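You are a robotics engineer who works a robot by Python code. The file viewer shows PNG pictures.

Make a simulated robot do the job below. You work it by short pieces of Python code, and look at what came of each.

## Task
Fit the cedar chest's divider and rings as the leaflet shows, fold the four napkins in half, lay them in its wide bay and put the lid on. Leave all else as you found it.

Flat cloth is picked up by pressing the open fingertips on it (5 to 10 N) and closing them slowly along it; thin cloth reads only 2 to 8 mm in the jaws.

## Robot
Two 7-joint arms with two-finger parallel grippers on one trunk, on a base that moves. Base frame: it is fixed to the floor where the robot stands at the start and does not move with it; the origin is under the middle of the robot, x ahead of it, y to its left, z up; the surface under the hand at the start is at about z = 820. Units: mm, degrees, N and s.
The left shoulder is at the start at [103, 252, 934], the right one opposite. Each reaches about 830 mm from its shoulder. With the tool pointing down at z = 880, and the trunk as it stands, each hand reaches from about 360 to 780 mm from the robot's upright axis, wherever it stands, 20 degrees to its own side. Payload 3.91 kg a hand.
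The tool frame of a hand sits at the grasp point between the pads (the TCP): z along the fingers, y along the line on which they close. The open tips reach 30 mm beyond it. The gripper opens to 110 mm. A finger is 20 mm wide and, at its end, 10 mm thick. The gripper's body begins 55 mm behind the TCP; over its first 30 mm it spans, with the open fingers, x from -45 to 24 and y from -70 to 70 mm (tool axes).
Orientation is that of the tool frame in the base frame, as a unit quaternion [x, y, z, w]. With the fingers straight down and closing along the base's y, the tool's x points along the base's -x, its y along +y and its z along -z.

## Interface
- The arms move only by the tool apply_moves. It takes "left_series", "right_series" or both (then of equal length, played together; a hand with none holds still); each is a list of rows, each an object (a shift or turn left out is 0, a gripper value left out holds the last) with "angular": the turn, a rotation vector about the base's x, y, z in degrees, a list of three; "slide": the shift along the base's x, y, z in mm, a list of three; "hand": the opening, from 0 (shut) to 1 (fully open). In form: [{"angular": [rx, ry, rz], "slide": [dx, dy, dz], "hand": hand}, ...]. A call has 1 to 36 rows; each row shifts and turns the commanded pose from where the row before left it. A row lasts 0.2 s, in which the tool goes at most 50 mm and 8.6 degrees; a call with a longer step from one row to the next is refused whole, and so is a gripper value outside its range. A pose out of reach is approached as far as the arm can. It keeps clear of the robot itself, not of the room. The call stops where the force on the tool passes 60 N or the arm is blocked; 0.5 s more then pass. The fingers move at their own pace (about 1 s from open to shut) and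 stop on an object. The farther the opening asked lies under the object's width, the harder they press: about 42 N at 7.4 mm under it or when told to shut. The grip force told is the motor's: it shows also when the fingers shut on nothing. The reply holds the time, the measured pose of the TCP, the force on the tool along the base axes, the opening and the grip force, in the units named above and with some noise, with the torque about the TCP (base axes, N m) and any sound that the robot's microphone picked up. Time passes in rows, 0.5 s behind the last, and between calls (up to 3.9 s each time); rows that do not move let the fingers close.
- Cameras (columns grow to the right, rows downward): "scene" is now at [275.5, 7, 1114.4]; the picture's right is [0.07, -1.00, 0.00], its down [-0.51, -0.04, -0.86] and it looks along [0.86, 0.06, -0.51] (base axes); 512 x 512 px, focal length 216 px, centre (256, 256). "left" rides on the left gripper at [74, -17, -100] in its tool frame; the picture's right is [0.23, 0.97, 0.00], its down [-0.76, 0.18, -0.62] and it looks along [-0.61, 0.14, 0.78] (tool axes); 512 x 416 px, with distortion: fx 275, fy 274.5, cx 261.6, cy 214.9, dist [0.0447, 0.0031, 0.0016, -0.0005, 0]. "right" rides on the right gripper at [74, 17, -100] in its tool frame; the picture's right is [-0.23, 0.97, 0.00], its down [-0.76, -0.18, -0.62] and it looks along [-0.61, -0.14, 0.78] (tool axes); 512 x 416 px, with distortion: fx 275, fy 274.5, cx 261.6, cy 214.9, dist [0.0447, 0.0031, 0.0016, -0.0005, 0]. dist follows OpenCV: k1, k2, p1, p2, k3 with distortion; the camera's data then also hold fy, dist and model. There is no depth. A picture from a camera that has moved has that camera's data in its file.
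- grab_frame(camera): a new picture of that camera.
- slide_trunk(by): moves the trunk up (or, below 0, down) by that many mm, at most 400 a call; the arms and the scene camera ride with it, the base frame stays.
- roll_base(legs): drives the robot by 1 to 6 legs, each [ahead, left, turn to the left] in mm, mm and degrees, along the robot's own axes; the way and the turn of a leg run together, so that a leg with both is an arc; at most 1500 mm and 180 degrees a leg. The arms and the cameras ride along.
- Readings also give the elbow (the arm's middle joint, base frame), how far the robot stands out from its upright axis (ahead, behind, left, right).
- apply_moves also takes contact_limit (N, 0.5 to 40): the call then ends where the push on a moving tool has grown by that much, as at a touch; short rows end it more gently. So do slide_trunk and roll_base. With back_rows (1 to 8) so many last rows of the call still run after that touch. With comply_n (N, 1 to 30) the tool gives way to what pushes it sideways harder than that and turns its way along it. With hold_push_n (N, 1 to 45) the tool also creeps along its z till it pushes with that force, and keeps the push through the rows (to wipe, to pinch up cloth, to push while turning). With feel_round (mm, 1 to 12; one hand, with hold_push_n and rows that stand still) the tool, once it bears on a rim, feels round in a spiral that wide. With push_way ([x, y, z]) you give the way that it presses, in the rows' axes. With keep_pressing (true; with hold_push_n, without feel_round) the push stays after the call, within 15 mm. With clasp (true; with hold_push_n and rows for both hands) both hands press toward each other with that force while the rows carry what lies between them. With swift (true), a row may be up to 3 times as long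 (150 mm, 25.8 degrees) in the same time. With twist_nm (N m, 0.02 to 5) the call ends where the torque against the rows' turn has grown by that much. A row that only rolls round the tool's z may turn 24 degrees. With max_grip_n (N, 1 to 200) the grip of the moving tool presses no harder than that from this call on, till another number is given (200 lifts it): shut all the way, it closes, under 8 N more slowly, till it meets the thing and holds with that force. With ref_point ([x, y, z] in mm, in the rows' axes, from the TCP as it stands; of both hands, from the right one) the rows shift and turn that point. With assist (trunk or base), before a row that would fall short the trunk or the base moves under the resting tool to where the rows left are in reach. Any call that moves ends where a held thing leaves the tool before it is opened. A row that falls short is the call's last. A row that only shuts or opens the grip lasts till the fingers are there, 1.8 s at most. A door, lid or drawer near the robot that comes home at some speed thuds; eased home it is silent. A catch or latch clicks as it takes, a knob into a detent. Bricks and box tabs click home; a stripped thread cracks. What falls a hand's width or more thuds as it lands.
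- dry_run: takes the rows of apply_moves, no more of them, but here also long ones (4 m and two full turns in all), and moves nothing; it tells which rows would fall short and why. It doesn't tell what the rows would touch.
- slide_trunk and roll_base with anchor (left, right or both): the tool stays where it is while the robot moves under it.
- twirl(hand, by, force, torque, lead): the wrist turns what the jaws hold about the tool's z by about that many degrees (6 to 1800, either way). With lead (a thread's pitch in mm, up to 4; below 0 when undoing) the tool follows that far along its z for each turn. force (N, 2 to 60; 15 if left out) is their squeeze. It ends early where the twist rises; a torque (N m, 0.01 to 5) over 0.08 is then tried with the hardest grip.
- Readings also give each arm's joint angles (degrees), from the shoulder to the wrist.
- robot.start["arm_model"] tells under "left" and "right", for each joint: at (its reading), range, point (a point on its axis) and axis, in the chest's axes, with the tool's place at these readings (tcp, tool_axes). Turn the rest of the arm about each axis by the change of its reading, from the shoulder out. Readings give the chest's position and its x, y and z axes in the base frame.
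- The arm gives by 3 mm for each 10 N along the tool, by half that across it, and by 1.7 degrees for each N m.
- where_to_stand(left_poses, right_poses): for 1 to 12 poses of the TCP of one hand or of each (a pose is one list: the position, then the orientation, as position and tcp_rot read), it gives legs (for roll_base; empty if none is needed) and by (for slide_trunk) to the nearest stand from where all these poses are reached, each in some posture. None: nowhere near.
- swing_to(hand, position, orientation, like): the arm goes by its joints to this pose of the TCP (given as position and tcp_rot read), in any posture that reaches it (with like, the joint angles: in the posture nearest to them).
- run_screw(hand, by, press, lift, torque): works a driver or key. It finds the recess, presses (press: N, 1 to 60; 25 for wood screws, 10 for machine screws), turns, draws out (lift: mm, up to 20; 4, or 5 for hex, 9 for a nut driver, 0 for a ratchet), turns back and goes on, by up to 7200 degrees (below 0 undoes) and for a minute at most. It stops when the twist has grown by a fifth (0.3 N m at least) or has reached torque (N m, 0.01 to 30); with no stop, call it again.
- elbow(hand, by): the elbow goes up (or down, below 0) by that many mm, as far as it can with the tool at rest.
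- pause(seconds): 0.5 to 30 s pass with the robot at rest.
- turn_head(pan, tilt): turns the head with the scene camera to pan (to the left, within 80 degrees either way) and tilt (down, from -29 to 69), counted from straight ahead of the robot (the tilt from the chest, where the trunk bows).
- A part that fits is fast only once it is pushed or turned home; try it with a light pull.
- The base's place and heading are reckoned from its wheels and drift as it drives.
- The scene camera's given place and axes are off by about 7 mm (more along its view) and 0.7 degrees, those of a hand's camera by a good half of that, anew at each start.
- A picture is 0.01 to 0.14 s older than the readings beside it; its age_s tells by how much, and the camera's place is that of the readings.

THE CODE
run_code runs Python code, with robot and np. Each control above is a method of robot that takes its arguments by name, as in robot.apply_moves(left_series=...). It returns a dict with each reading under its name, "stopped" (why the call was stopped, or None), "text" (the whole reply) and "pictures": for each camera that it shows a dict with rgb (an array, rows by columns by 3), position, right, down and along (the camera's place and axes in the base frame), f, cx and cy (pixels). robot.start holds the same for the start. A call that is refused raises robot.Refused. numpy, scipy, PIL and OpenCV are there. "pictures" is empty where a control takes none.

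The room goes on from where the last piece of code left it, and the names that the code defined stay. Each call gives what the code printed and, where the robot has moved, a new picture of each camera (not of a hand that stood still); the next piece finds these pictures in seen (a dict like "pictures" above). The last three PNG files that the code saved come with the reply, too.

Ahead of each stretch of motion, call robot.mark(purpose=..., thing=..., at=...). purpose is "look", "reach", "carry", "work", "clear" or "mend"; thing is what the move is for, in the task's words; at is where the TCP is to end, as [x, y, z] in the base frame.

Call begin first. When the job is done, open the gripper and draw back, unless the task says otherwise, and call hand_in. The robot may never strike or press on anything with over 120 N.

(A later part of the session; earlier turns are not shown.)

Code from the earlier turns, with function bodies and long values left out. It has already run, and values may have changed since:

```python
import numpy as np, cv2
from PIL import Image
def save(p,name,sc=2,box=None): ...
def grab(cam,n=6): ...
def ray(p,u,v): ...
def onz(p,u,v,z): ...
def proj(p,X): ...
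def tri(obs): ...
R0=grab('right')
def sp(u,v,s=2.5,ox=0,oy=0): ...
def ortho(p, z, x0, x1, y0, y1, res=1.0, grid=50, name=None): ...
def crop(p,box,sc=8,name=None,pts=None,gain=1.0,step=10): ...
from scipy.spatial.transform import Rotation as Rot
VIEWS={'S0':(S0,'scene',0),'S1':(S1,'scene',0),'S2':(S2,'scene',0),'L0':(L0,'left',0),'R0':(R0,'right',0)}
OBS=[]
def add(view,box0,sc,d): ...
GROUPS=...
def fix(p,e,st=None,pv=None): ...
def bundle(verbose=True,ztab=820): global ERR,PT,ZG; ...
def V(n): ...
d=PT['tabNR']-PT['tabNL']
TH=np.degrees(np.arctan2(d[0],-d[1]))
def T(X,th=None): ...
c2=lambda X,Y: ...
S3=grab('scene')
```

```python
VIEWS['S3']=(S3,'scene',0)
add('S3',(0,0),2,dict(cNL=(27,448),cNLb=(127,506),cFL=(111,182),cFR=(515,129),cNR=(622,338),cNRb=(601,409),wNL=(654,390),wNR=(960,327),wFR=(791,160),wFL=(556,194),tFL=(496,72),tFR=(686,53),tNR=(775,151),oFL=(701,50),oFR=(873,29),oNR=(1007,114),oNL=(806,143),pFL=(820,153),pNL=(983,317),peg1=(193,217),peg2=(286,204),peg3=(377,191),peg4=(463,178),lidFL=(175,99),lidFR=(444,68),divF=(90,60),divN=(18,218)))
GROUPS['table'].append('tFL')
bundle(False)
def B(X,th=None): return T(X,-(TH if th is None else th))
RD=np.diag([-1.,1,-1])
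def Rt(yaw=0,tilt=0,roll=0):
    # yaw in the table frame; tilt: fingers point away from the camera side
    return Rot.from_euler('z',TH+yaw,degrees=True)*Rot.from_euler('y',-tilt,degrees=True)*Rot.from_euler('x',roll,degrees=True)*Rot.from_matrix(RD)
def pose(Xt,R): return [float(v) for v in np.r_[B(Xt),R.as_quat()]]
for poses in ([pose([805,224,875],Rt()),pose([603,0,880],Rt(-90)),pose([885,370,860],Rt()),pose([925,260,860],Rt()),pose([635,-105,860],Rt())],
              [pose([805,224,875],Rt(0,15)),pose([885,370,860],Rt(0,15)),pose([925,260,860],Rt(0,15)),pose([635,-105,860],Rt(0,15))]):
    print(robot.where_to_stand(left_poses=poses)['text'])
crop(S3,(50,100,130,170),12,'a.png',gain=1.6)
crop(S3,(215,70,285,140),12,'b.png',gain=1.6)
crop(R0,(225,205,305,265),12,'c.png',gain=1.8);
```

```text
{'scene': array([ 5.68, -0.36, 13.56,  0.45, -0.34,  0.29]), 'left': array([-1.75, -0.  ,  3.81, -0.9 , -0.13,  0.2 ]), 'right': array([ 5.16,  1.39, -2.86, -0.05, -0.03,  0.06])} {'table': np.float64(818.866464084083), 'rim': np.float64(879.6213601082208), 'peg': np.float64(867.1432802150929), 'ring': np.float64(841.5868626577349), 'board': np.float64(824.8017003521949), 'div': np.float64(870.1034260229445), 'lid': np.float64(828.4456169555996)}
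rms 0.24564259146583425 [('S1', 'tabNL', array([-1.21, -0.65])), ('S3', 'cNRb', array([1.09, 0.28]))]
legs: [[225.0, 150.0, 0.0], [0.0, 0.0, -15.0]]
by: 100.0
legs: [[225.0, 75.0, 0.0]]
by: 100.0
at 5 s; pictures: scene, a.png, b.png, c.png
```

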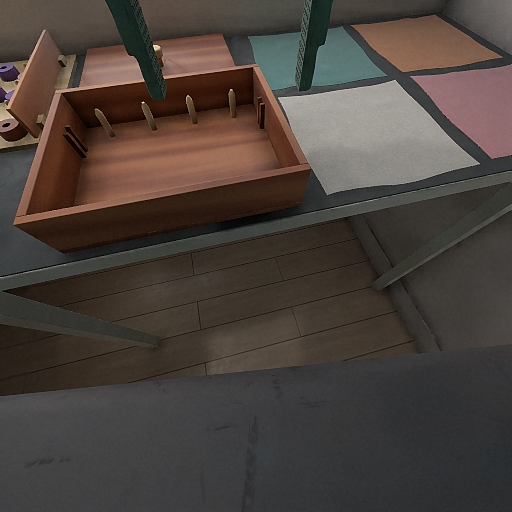

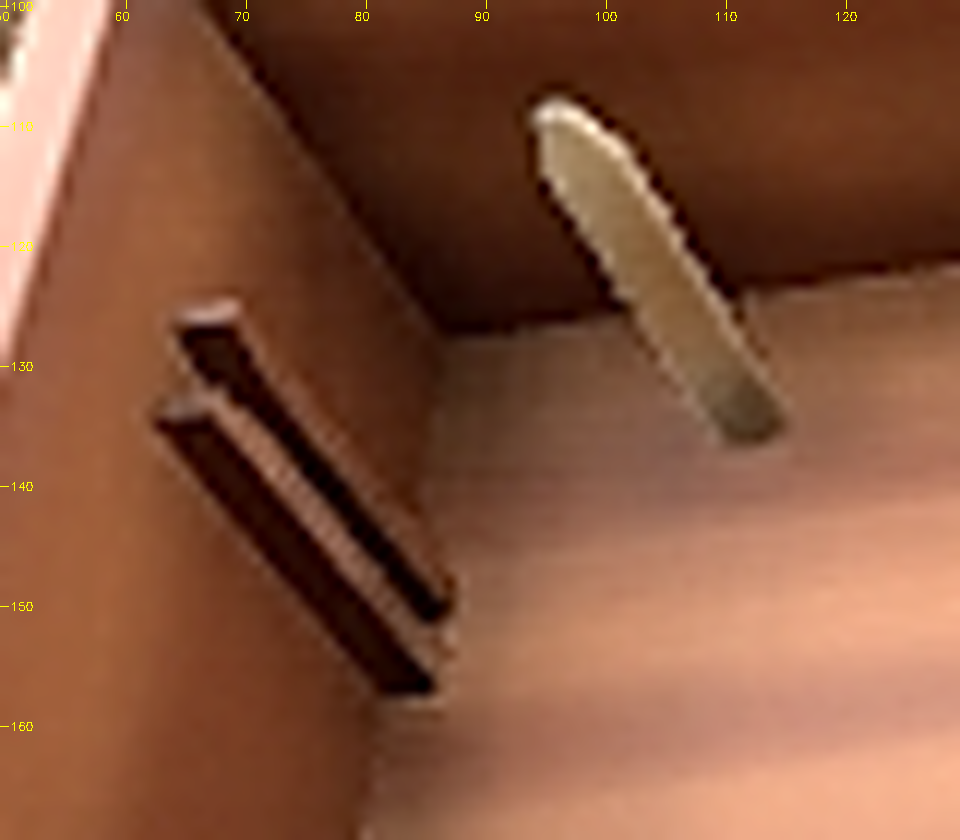

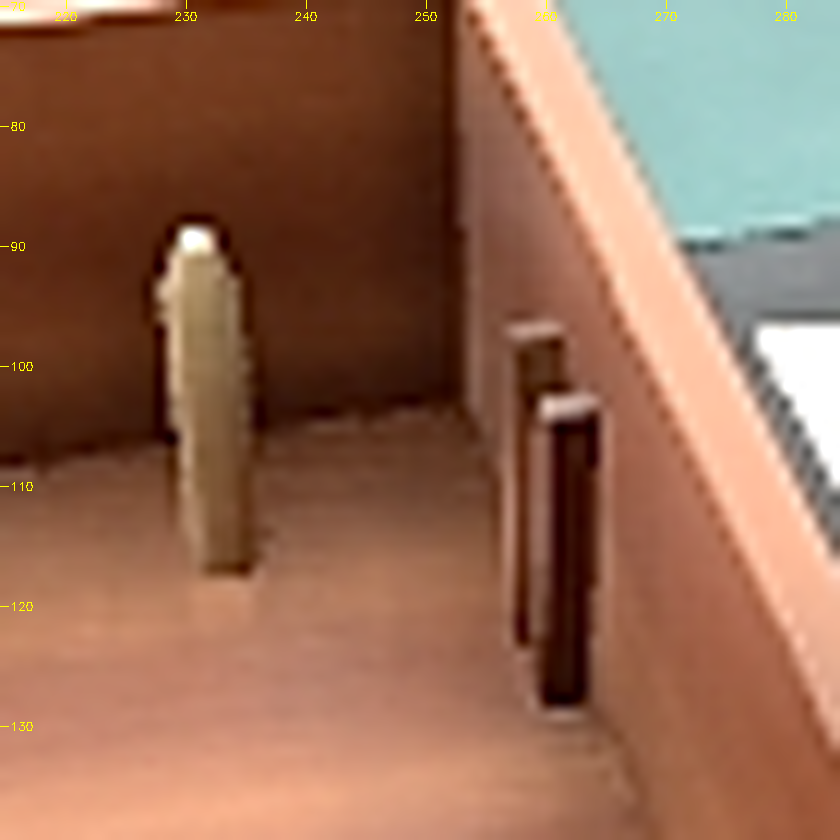

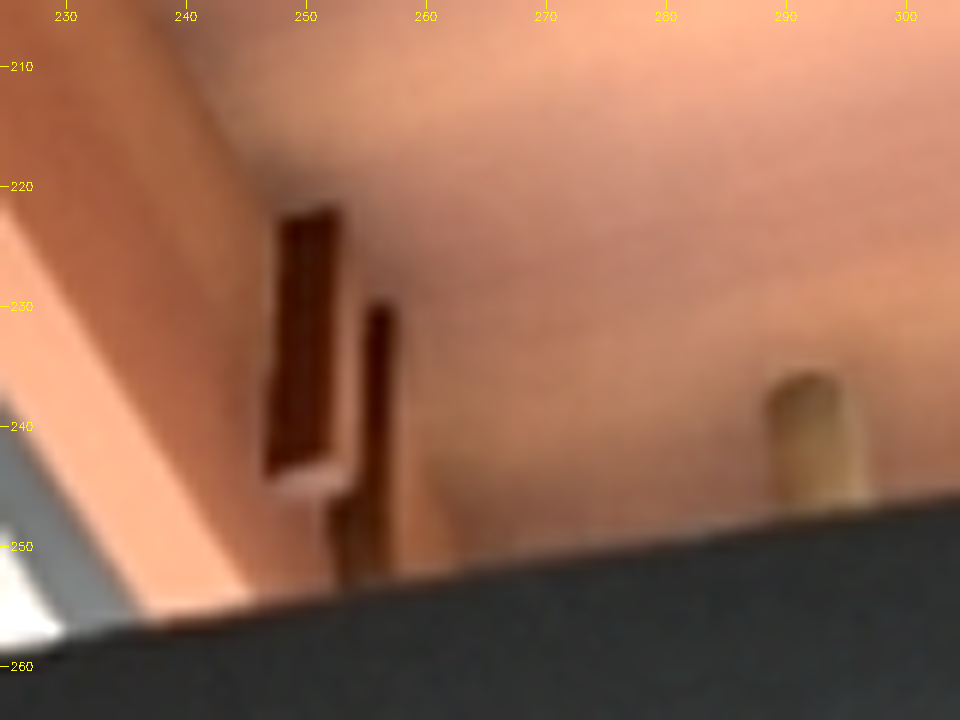

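```python
AM=robot.start['arm_model']
def fk(h,q,full=False):
    m=AM[h];R=np.eye(3);t=np.zeros(3);pts=[];ax=[]
    for i in range(7):
        p=R@np.array(m['point'][i])+t;a=R@np.array(m['axis'][i]);a/=np.linalg.norm(a);pts.append(p);ax.append(a)
        Ri=Rot.from_rotvec(a*np.radians(q[i]-m['at'][i])).as_matrix();R=Ri@R;t=Ri@(t-p)+p
    P=R@np.array(m['tcp'])+t;A=R@np.array(m['tool_axes']).T
    return (P,A,np.array(pts),np.array(ax)) if full else (P,A)
ST=dict(robot.start)
def chest(st=None):
    st=st or ST;return np.array(st['chest position'],float),np.array(st['chest axes'],float).T
cp,cR=chest()
for h in ('left','right'):
    P,A,pts,ax=fk(h,ST[h+'_joint angles'],True);print(cp+cR@P,Rot.from_matrix(cR@A).as_quat(),ST[h+'_position']);print((cp+pts@cR.T))
def ik(h,X,R,q0,cp,cR,w=0.02):
    Pc=cR.T@(np.array(X)-cp);Rc=cR.T@R.as_matrix();rg=np.array(AM[h]['range']);q=np.array(q0,float)
    for it in range(150):
        P,A,pts,ax=fk(h,q,True);e=np.r_[Pc-P,200*Rot.from_matrix(Rc@A.T).as_rotvec()]
        if np.linalg.norm(e)<0.2:break
        J=np.vstack([np.cross(ax,P-pts).T,200*ax.T]);n=np.linalg.norm(e)
        if n>40:e*=40/n
        for k in range(3):
            dq=np.degrees(J.T@np.linalg.solve(J@J.T+100*np.eye(6),e))
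            bad=((q+dq<rg[:,0]+2)&(dq<0))|((q+dq>rg[:,1]-2)&(dq>0))
            if not bad.any():break
            J[:,bad]=0
        q=np.clip(q+dq,rg[:,0]+2,rg[:,1]-2)
    P,A,pts,ax=fk(h,q,True)
    return q,np.linalg.norm(Pc-P),np.degrees(Rot.from_matrix(Rc@A.T).magnitude()),cp+pts@cR.T
def chest_at(xt,yt,hd=0,dz=0,st=None):
    st=st or ST;cp,cR=chest(st);x,y,h=st['robot x, y, heading'];Rz=Rot.from_euler('z',TH+hd-h,degrees=True).as_matrix()
    return Rz@(cp-[x,y,0])+B([xt,yt,dz]),Rz@cR
for dz in (0,100):
  c=chest_at(190,-10,0,dz);q=ST['left_joint angles']
  for X,R in [([805,224,875],Rt()),([603,0,880],Rt(-90)),([678,258,860],Rt()),([885,370,860],Rt()),([885,370,860],Rt(0,15)),([925,260,860],Rt()),([925,260,860],Rt(0,15)),([635,-105,860],Rt()),([635,100,860],Rt(0,15))]:
    q,e,a,pts=ik('left',B(X),R,q,*c);print(dz,X,q.round(),round(e,1),round(a,1),T(pts[3]).round())
```

```text
[ 400.13  417.94 1071.73] [-0.  1.  0. -0.] [400.6, 418.4, 1071.5]
[[ 102.78  181.9   934.43]
 [ 102.78  251.9   934.43]
 [  96.01  320.75 1006.43]
 [ 108.55  475.92 1182.33]
 [ 202.84  470.85 1222.9 ]
 [ 401.02  417.63 1261.76]
 [ 400.82  417.73 1206.74]]
[462.48 -10.82 984.85] [ 0.  1. -0.  0.] [462.5, -10.6, 985.3]
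[[ 102.78 -182.1   934.43]
 [ 102.78 -252.1   934.43]
 [ 188.73 -275.1   979.71]
 [ 393.5  -299.7  1092.21]
 [ 432.96 -211.78 1127.96]
 [ 462.02  -10.34 1174.86]
 [ 462.18  -10.44 1119.88]]
0 [805, 224, 875] [-26. 145.  73.  81. 110. -91.  43.] 0.0 0.0 [ 561.  412. 1049.]
0 [603, 0, 880] [-42. 145. 112. 118.  99. -96.  14.] 111.1 25.5 [578. 413. 989.]
0 [678, 258, 860] [ -44.  125.  103.  114.  101. -105.   60.] 0.0 0.0 [507. 500. 965.]
0 [885, 370, 860] [ -40.  144.   90.   50.   93. -100.   14.] 4.0 1.1 [578. 414. 990.]
0 [885, 370, 860] [-40. 135.  91.  68.  88. -87.  22.] 0.0 0.0 [547. 459. 983.]
0 [925, 260, 860] [-37. 142.  84.  68.  98. -87.  30.] 55.4 9.4 [569. 424. 999.]
0 [925, 260, 860] [-37. 142.  84.  72.  91. -78.  34.] 22.4 6.0 [569. 424. 999.]
0 [635, -105, 860] [-35. 143.  93. 111. 100. -81. 112.] 206.3 40.2 [ 569.  419. 1015.]
0 [635, 100, 860] [-28. 145.  88. 127.  96. -87.  91.] 3.0 0.7 [ 561.  413. 1045.]
100 [805, 224, 875] [-33. 144.  68.  86. 105. -80.  45.] 0.0 0.0 [ 570.  419. 1111.]
100 [603, 0, 880] [-39. 145.  86. 128.  97. -75.   3.] 65.3 11.9 [ 579.  411. 1090.]
100 [678, 258, 860] [-37. 123.  76. 118.  96. -84.  59.] 0.0 0.0 [ 497.  506. 1077.]
100 [885, 370, 860] [-44. 144.  77.  51. 100. -87.  14.] 0.0 0.0 [ 580.  417. 1063.]
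100 [885, 370, 860] [-42. 133.  76.  72.  92. -71.  25.] 0.0 0.0 [ 543.  466. 1066.]
100 [925, 260, 860] [-42. 141.  78.  72.  97. -74.  31.] 50.3 11.3 [ 569.  432. 1068.]
100 [925, 260, 860] [-42. 141.  77.  76.  89. -66.  37.] 24.8 6.2 [ 569.  433. 1067.]
100 [635, -105, 860] [-46. 144.  86. 127.  88. -69.  92.] 153.4 18.9 [ 582.  415. 1056.]
100 [635, 100, 860] [-49. 145.  90. 131.  77. -91.  95.] 2.2 0.6 [ 584.  413. 1044.]
at 5 s; pictures: none, as the robot has not moved
```

```python
def upd(r,show=False):
    for k,v in r.items():
        if k not in('pictures','text'): ST[k]=v
    if r.get('stopped'): print('STOPPED:',r['stopped'])
    if show: print(r['text'])
    return r
robot.mark(purpose="reach",thing="divider",at=[400.6,418.4,1171.5])
r=upd(robot.slide_trunk(by=100),True)
for dz in (0,):
  c=chest_at(190,-10,0,dz);q=[147,36,-112,86,105,-80,45]
  for X,R in [([805,224,875],Rt()),([603,0,880],Rt(-90)),([678,258,860],Rt()),([885,370,860],Rt()),([885,370,860],Rt(0,15)),([925,260,860],Rt()),([925,260,860],Rt(0,15)),([635,-105,860],Rt()),([635,100,860],Rt(0,15))]:
    q,e,a,pts=ik('left',B(X),R,q,*c);print(dz,X,q.round(),round(e,1),round(a,1),T(pts[3]).round())
```

```text
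clock: 6.6
left_position: [400.5, 418.6, 1170.7]
left_tcp_rot: [-0.003, 1.0, 0.002, -0.003]
left_wrist_force: [0.2, -0.1, 0.1]
left_torque: [0.01, 0.02, -0.01]
left_grip_width: 110.0
left_finger_force: 0.1
left_joint angles: [31.0, 130.8, 26.8, 92.3, 133.5, -105.9, 19.9]
left_elbow: [119.8, 495.2, 1258.1]
right_position: [463.1, -11.0, 1084.5]
right_tcp_rot: [0.003, 1.0, -0.002, 0.001]
right_wrist_force: [-0.1, 0.4, 0.1]
right_torque: [-0.05, -0.03, 0.0]
right_grip_width: 110.0
right_finger_force: 0.1
right_joint angles: [140.2, 9.4, -67.9, 85.3, -74.6, 115.3, -97.2]
right_elbow: [398.0, -279.1, 1137.0]
trunk travel left (down, up): [-294.0, 220.0]
robot x, y, heading: [-4.5, -0.3, -0.3]
stands out: [510.0, 320.0, 570.0, 350.0]
chest position: [65.3, -0.0, 1043.6]
chest axes: [[0.8293, 0.0, -0.5588], [0.0, 1.0, -0.0001], [0.5588, 0.0, 0.8293]]
head pan, tilt: [-5.1, 63.7]
0 [805, 224, 875] [ 141.   33. -113.   79.  107.  -80.   41.] 0.2 0.0 [ 558.  404. 1109.]
0 [603, 0, 880] [ 142.   15. -102.  112.  104.  -78.    3.] 0.0 0.0 [ 589.  303. 1129.]
0 [678, 258, 860] [ 148.   52. -117.  113.  100.  -78.   56.] 0.2 0.0 [ 485.  491. 1110.]
0 [885, 370, 860] [ 133.   29. -113.   39.  110.  -85.    7.] 0.0 0.0 [ 577.  381. 1069.]
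0 [885, 370, 860] [ 138.   41. -115.   64.  101.  -67.   20.] 0.0 0.0 [ 538.  442. 1085.]
0 [925, 260, 860] [ 129.    9. -112.   18.  112.  -87.    7.] 4.7 1.3 [ 608.  271. 1049.]
0 [925, 260, 860] [ 135.   24. -115.   52.  105.  -67.   25.] 0.0 0.0 [ 585.  357. 1082.]
0 [635, -105, 860] [ 144.   -5. -109.   88.  112.  -71.   86.] 0.0 0.0 [ 587.  187. 1138.]
0 [635, 100, 860] [ 156.   27. -122.  127.   89.  -62.   95.] 0.0 0.0 [ 543.  371. 1185.]
at 7 s; pictures: scene, right, left
```

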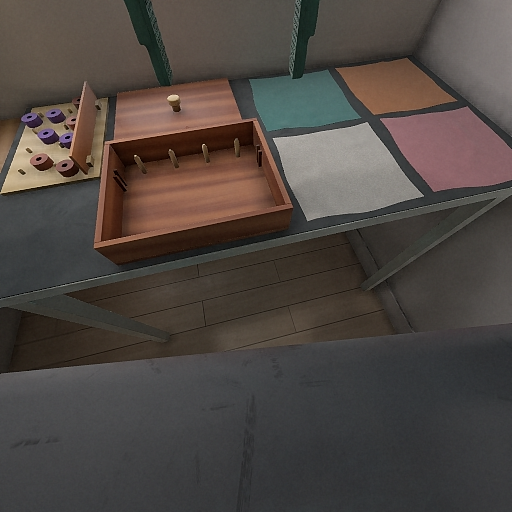

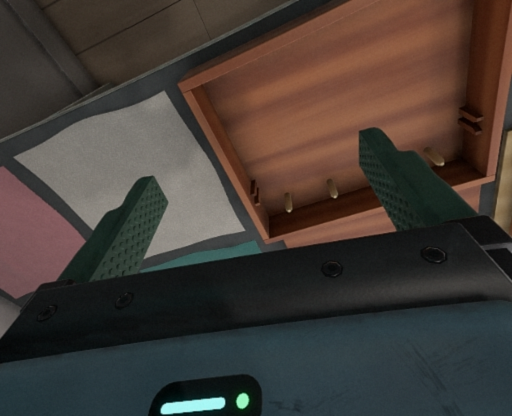

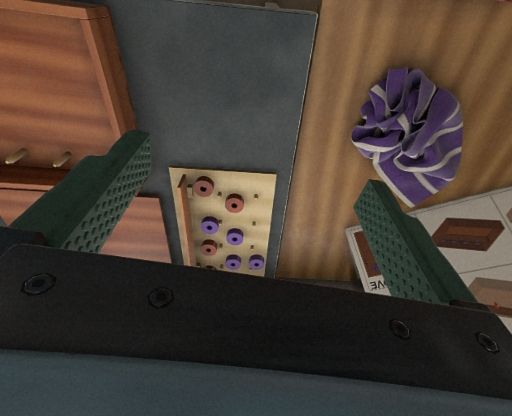

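```python
S4=grab('scene');L1=grab('left');R1=grab('right')
VIEWS.update(S4=(S4,'scene',0),L1=(L1,'left',0),R1=(R1,'right',0))
def overlay(vn,box,sc,name,gain=1.2,names=None):
    p=V(vn);ns=names or list(PT);uv=proj(p,[PT[n] for n in ns]);im=crop(p,box,sc,gain=gain,step=20)
    for n,(u,v) in zip(ns,uv):
        if box[0]<u<box[2] and box[1]<v<box[3]:
            c=(int((u-box[0]+0.5)*sc),int((v-box[1]+0.5)*sc));cv2.circle(im,c,2,(0,255,0),-1);cv2.putText(im,n,(c[0]+6,c[1]-6),0,0.35,(0,255,0),1)
    Image.fromarray(im).save(name)
overlay('L1',(0,0,330,290),4,'a.png')
overlay('R1',(0,0,512,280),3,'b.png')
im=crop(L1,(335,170,512,345),6,gain=1.3);Image.fromarray(im[::-1,::-1]).save('c.png')
```

```text
at 7 s; pictures: a.png, b.png, c.png
```

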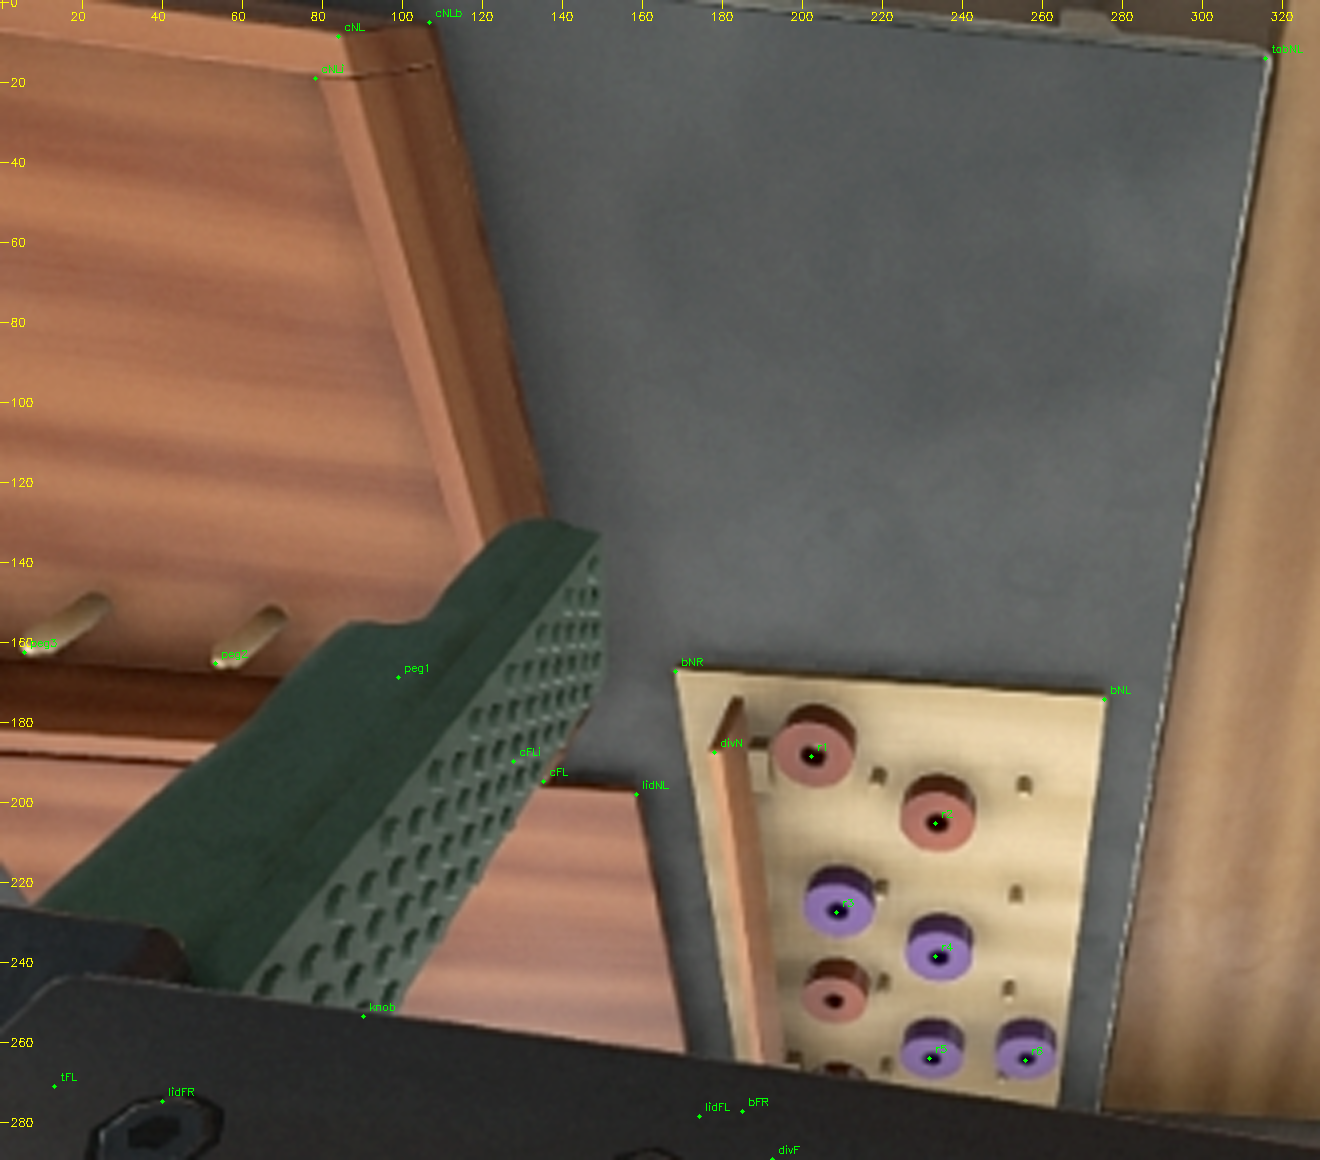

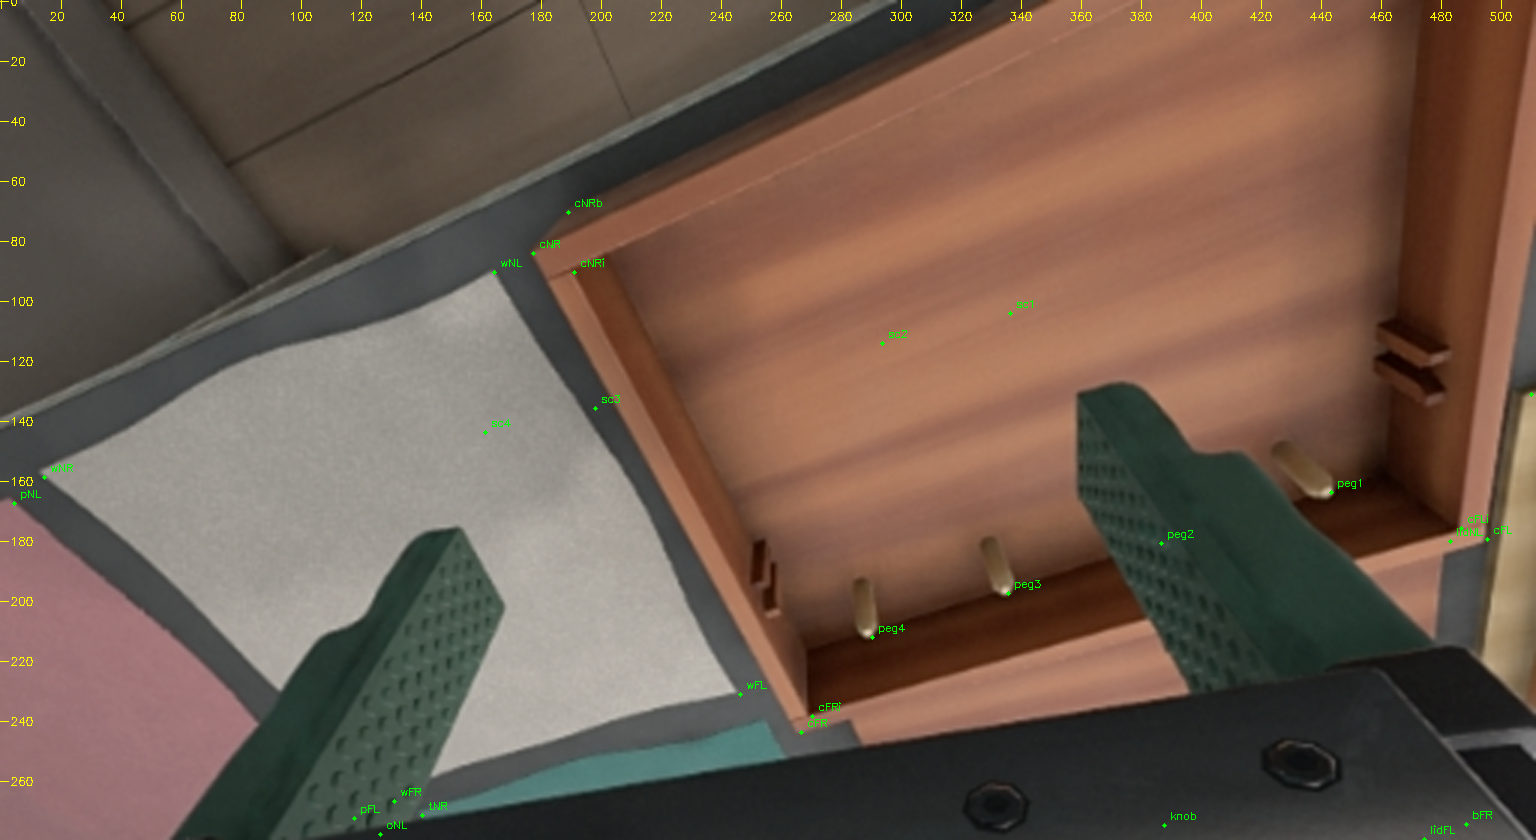

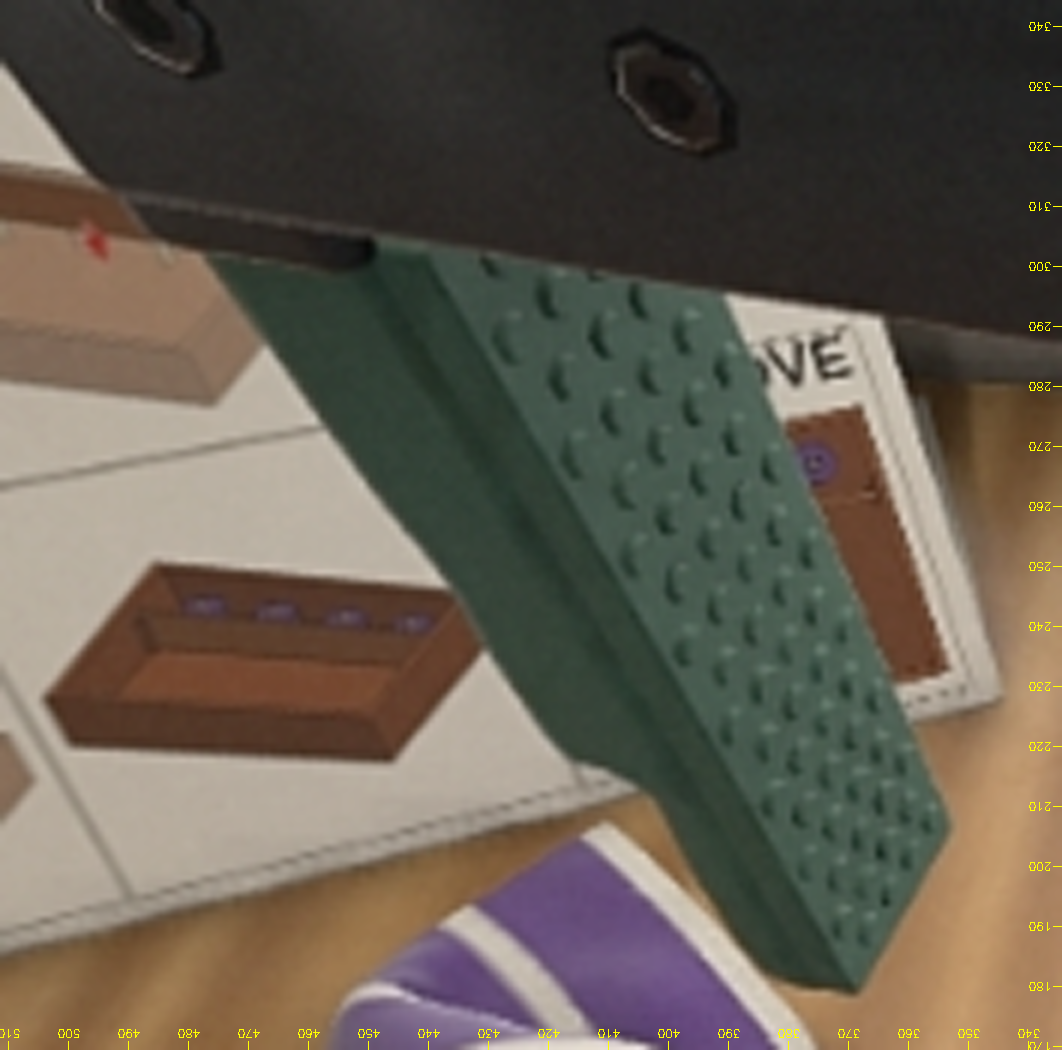

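```python
add('L1',(0,0),4,dict(cNL=(340,34),cNLi=(317,78),peg3=(27,652),peg2=(217,663),bNR=(675,671),bNL=(1106,695),divN=(717,752),r1=(812,756),r2=(936,822),r3=(837,910),r4=(937,956),r5=(931,1056),r6=(1026,1058),r7=(834,1000),lidNL=(637,791),tabNL=(1268,58)))
add('R1',(0,0),3,dict(wNL=(492,270),wNR=(39,471),wFL=(738,691),cNR=(531,253),cNRi=(570,272),cFR=(801,732),cFRi=(809,715),cFLi=(1462,528),cFL=(1486,541),peg1=(1327,493),peg3=(1005,591),peg4=(868,634)))
def leg_to(xt,yt,hd=0):
    x,y,h=ST['robot x, y, heading'];d=B([xt,yt])-[x,y];ph=TH+hd-h
    a=np.radians(h+ph/2);s=np.sinc(np.radians(ph/2)/np.pi)
    return [float((d[0]*np.cos(a)+d[1]*np.sin(a))/s),float((-d[0]*np.sin(a)+d[1]*np.cos(a))/s),float(ph)]
lg=leg_to(205,-10);print(lg)
robot.mark(purpose="reach",thing="divider",at=[float(v) for v in B([610,410,1170])])
r=upd(robot.roll_base(legs=[lg]),True)
print(T(ST['robot x, y, heading'][:2]))
```

```text
[209.87717943751235, 6.373070638786946, 9.160900430473022]
clock: 8.7
left_position: [550.6, 497.4, 1170.9]
left_tcp_rot: [-0.077, 0.997, 0.002, -0.003]
left_wrist_force: [-0.1, -0.3, 0.0]
left_torque: [0.02, -0.03, 0.0]
left_grip_width: 110.0
left_finger_force: 0.1
left_joint angles: [30.9, 130.8, 26.8, 92.2, 133.5, -105.9, 19.8]
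left_elbow: [261.9, 531.0, 1259.0]
right_position: [676.5, 82.2, 1085.0]
right_tcp_rot: [-0.072, 0.997, -0.002, 0.002]
right_wrist_force: [0.2, 0.0, 0.0]
right_torque: [0.01, 0.02, 0.0]
right_grip_width: 110.0
right_finger_force: 0.0
right_joint angles: [140.3, 9.4, -67.9, 85.3, -74.6, 115.3, -97.2]
right_elbow: [652.0, -192.0, 1137.0]
trunk travel left (down, up): [-293.0, 221.0]
robot x, y, heading: [216.1, 25.0, 8.8]
stands out: [510.0, 320.0, 570.0, 350.0]
chest position: [281.6, 33.9, 1043.9]
chest axes: [[0.8198, 0.1241, -0.559], [-0.1497, 0.9887, 0.0], [0.5527, 0.0837, 0.8292]]
head pan, tilt: [-5.1, 63.7]
[217.37  -8.59]
at 9 s; pictures: scene, right, left
```

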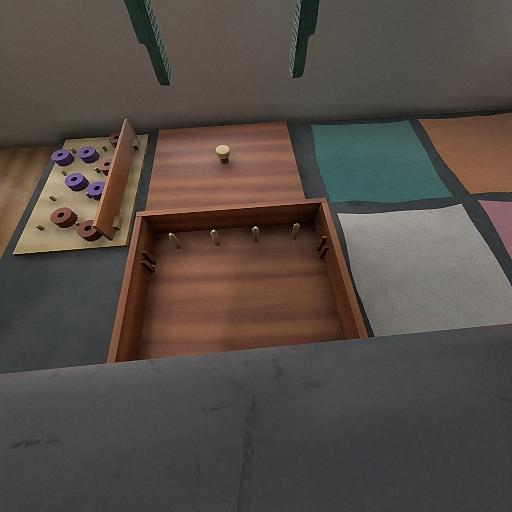

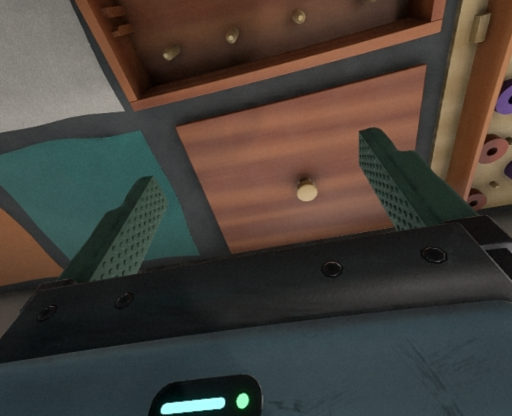

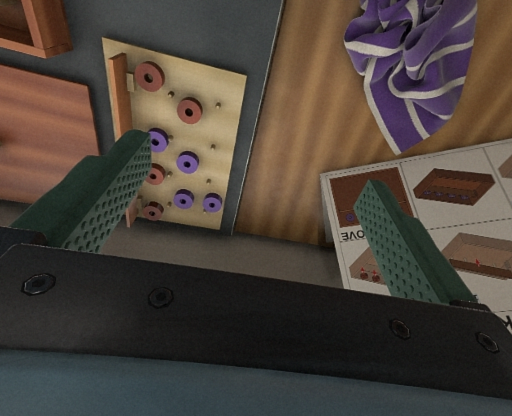

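```python
S5=grab('scene');L2=grab('left');R2=grab('right')
VIEWS.update(S5=(S5,'scene',1),L2=(L2,'left',1),R2=(R2,'right',1))
overlay('L2',(0,0,300,250),5,'a.png',gain=1.4)
overlay('R2',(50,0,512,260),3,'b.png',gain=1.4)
overlay('S5',(10,105,350,290),4.5,'c.png',gain=1.4)
```

```text
at 9 s; pictures: a.png, b.png, c.png
```

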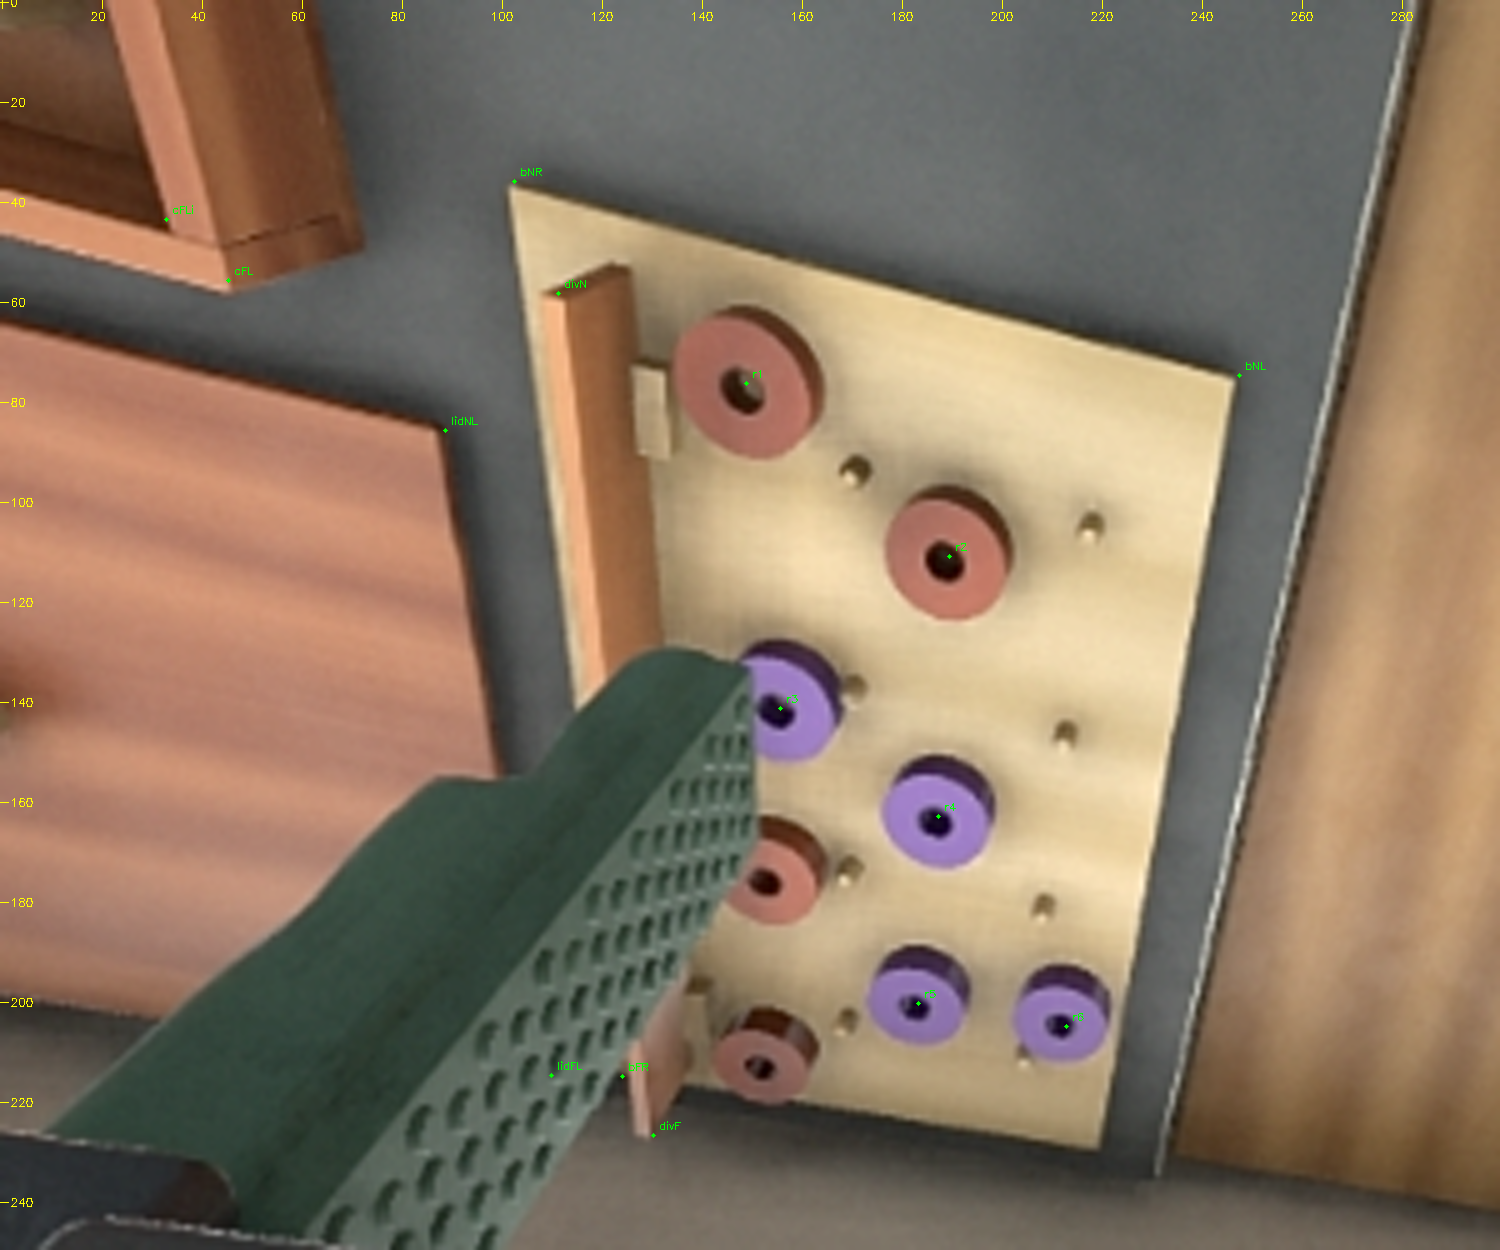

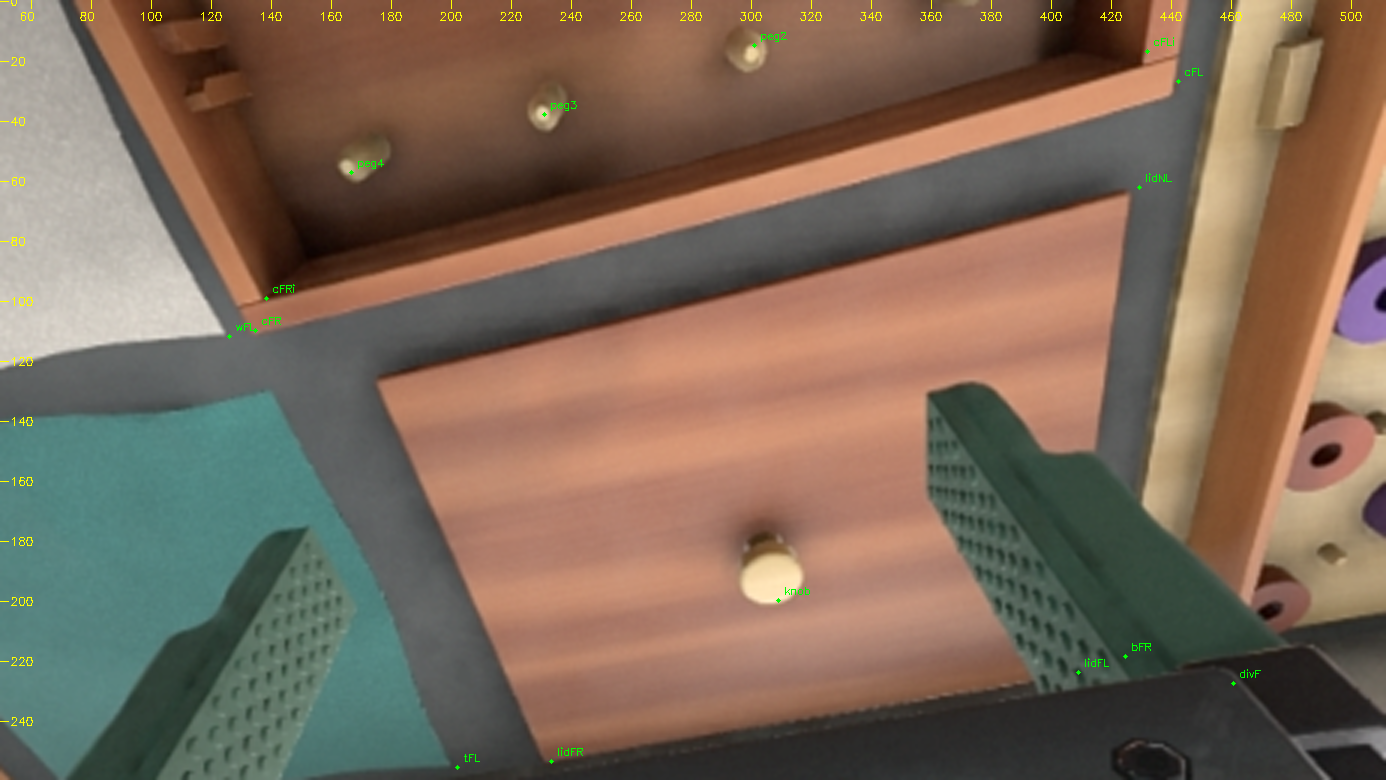

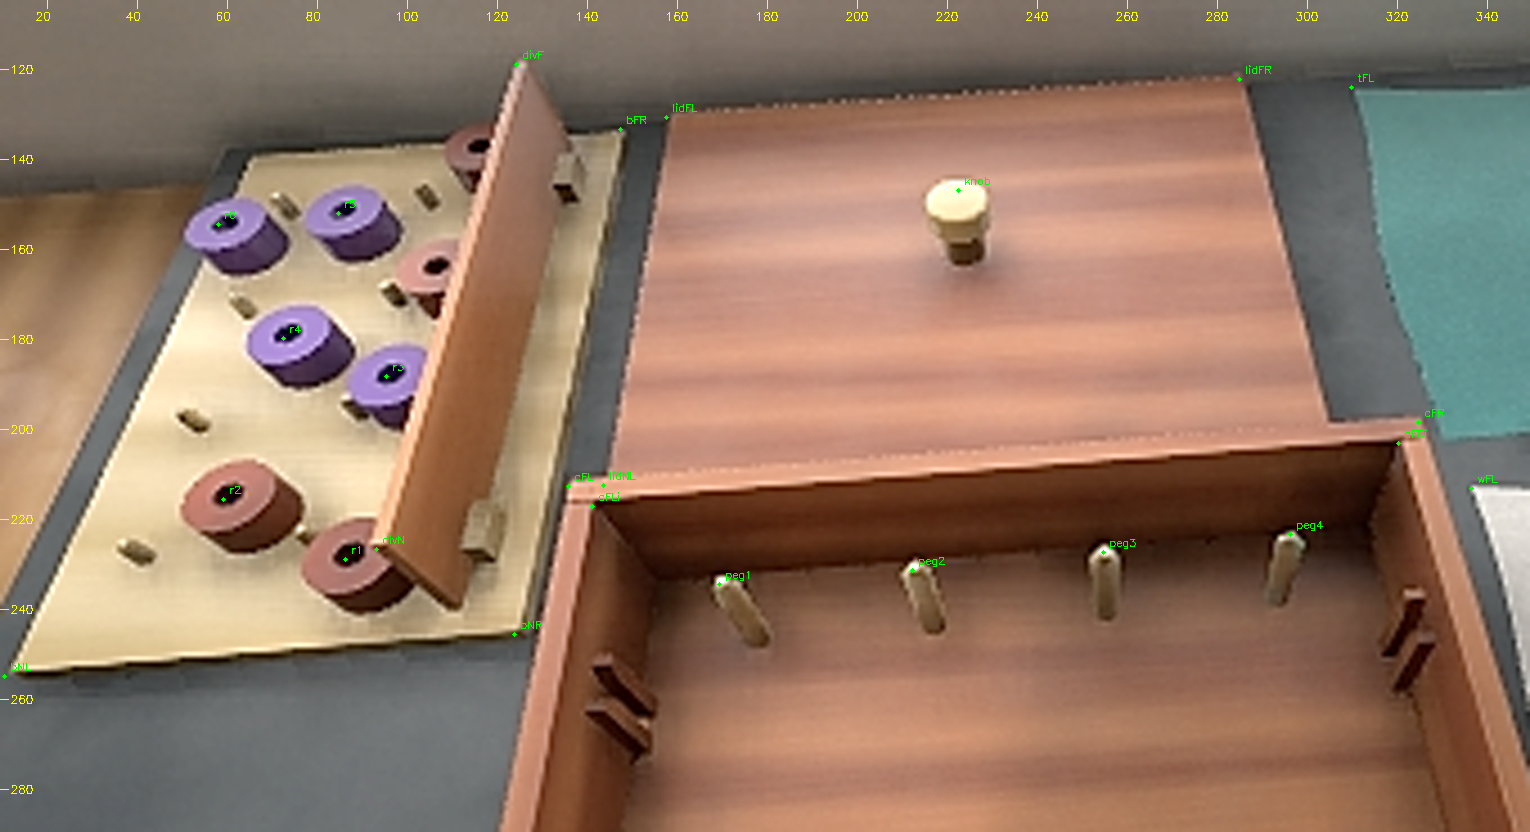

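```python
im=crop(L2,(312,130,512,335),6,gain=1.5);Image.fromarray(im[::-1,::-1]).save('a.png')
crop(R2,(80,0,200,80),10,'b.png',gain=2.2)
crop(S5,(125,195,345,290),7,'c.png',gain=2.0);
```

```text
at 9 s; pictures: a.png, b.png, c.png
```

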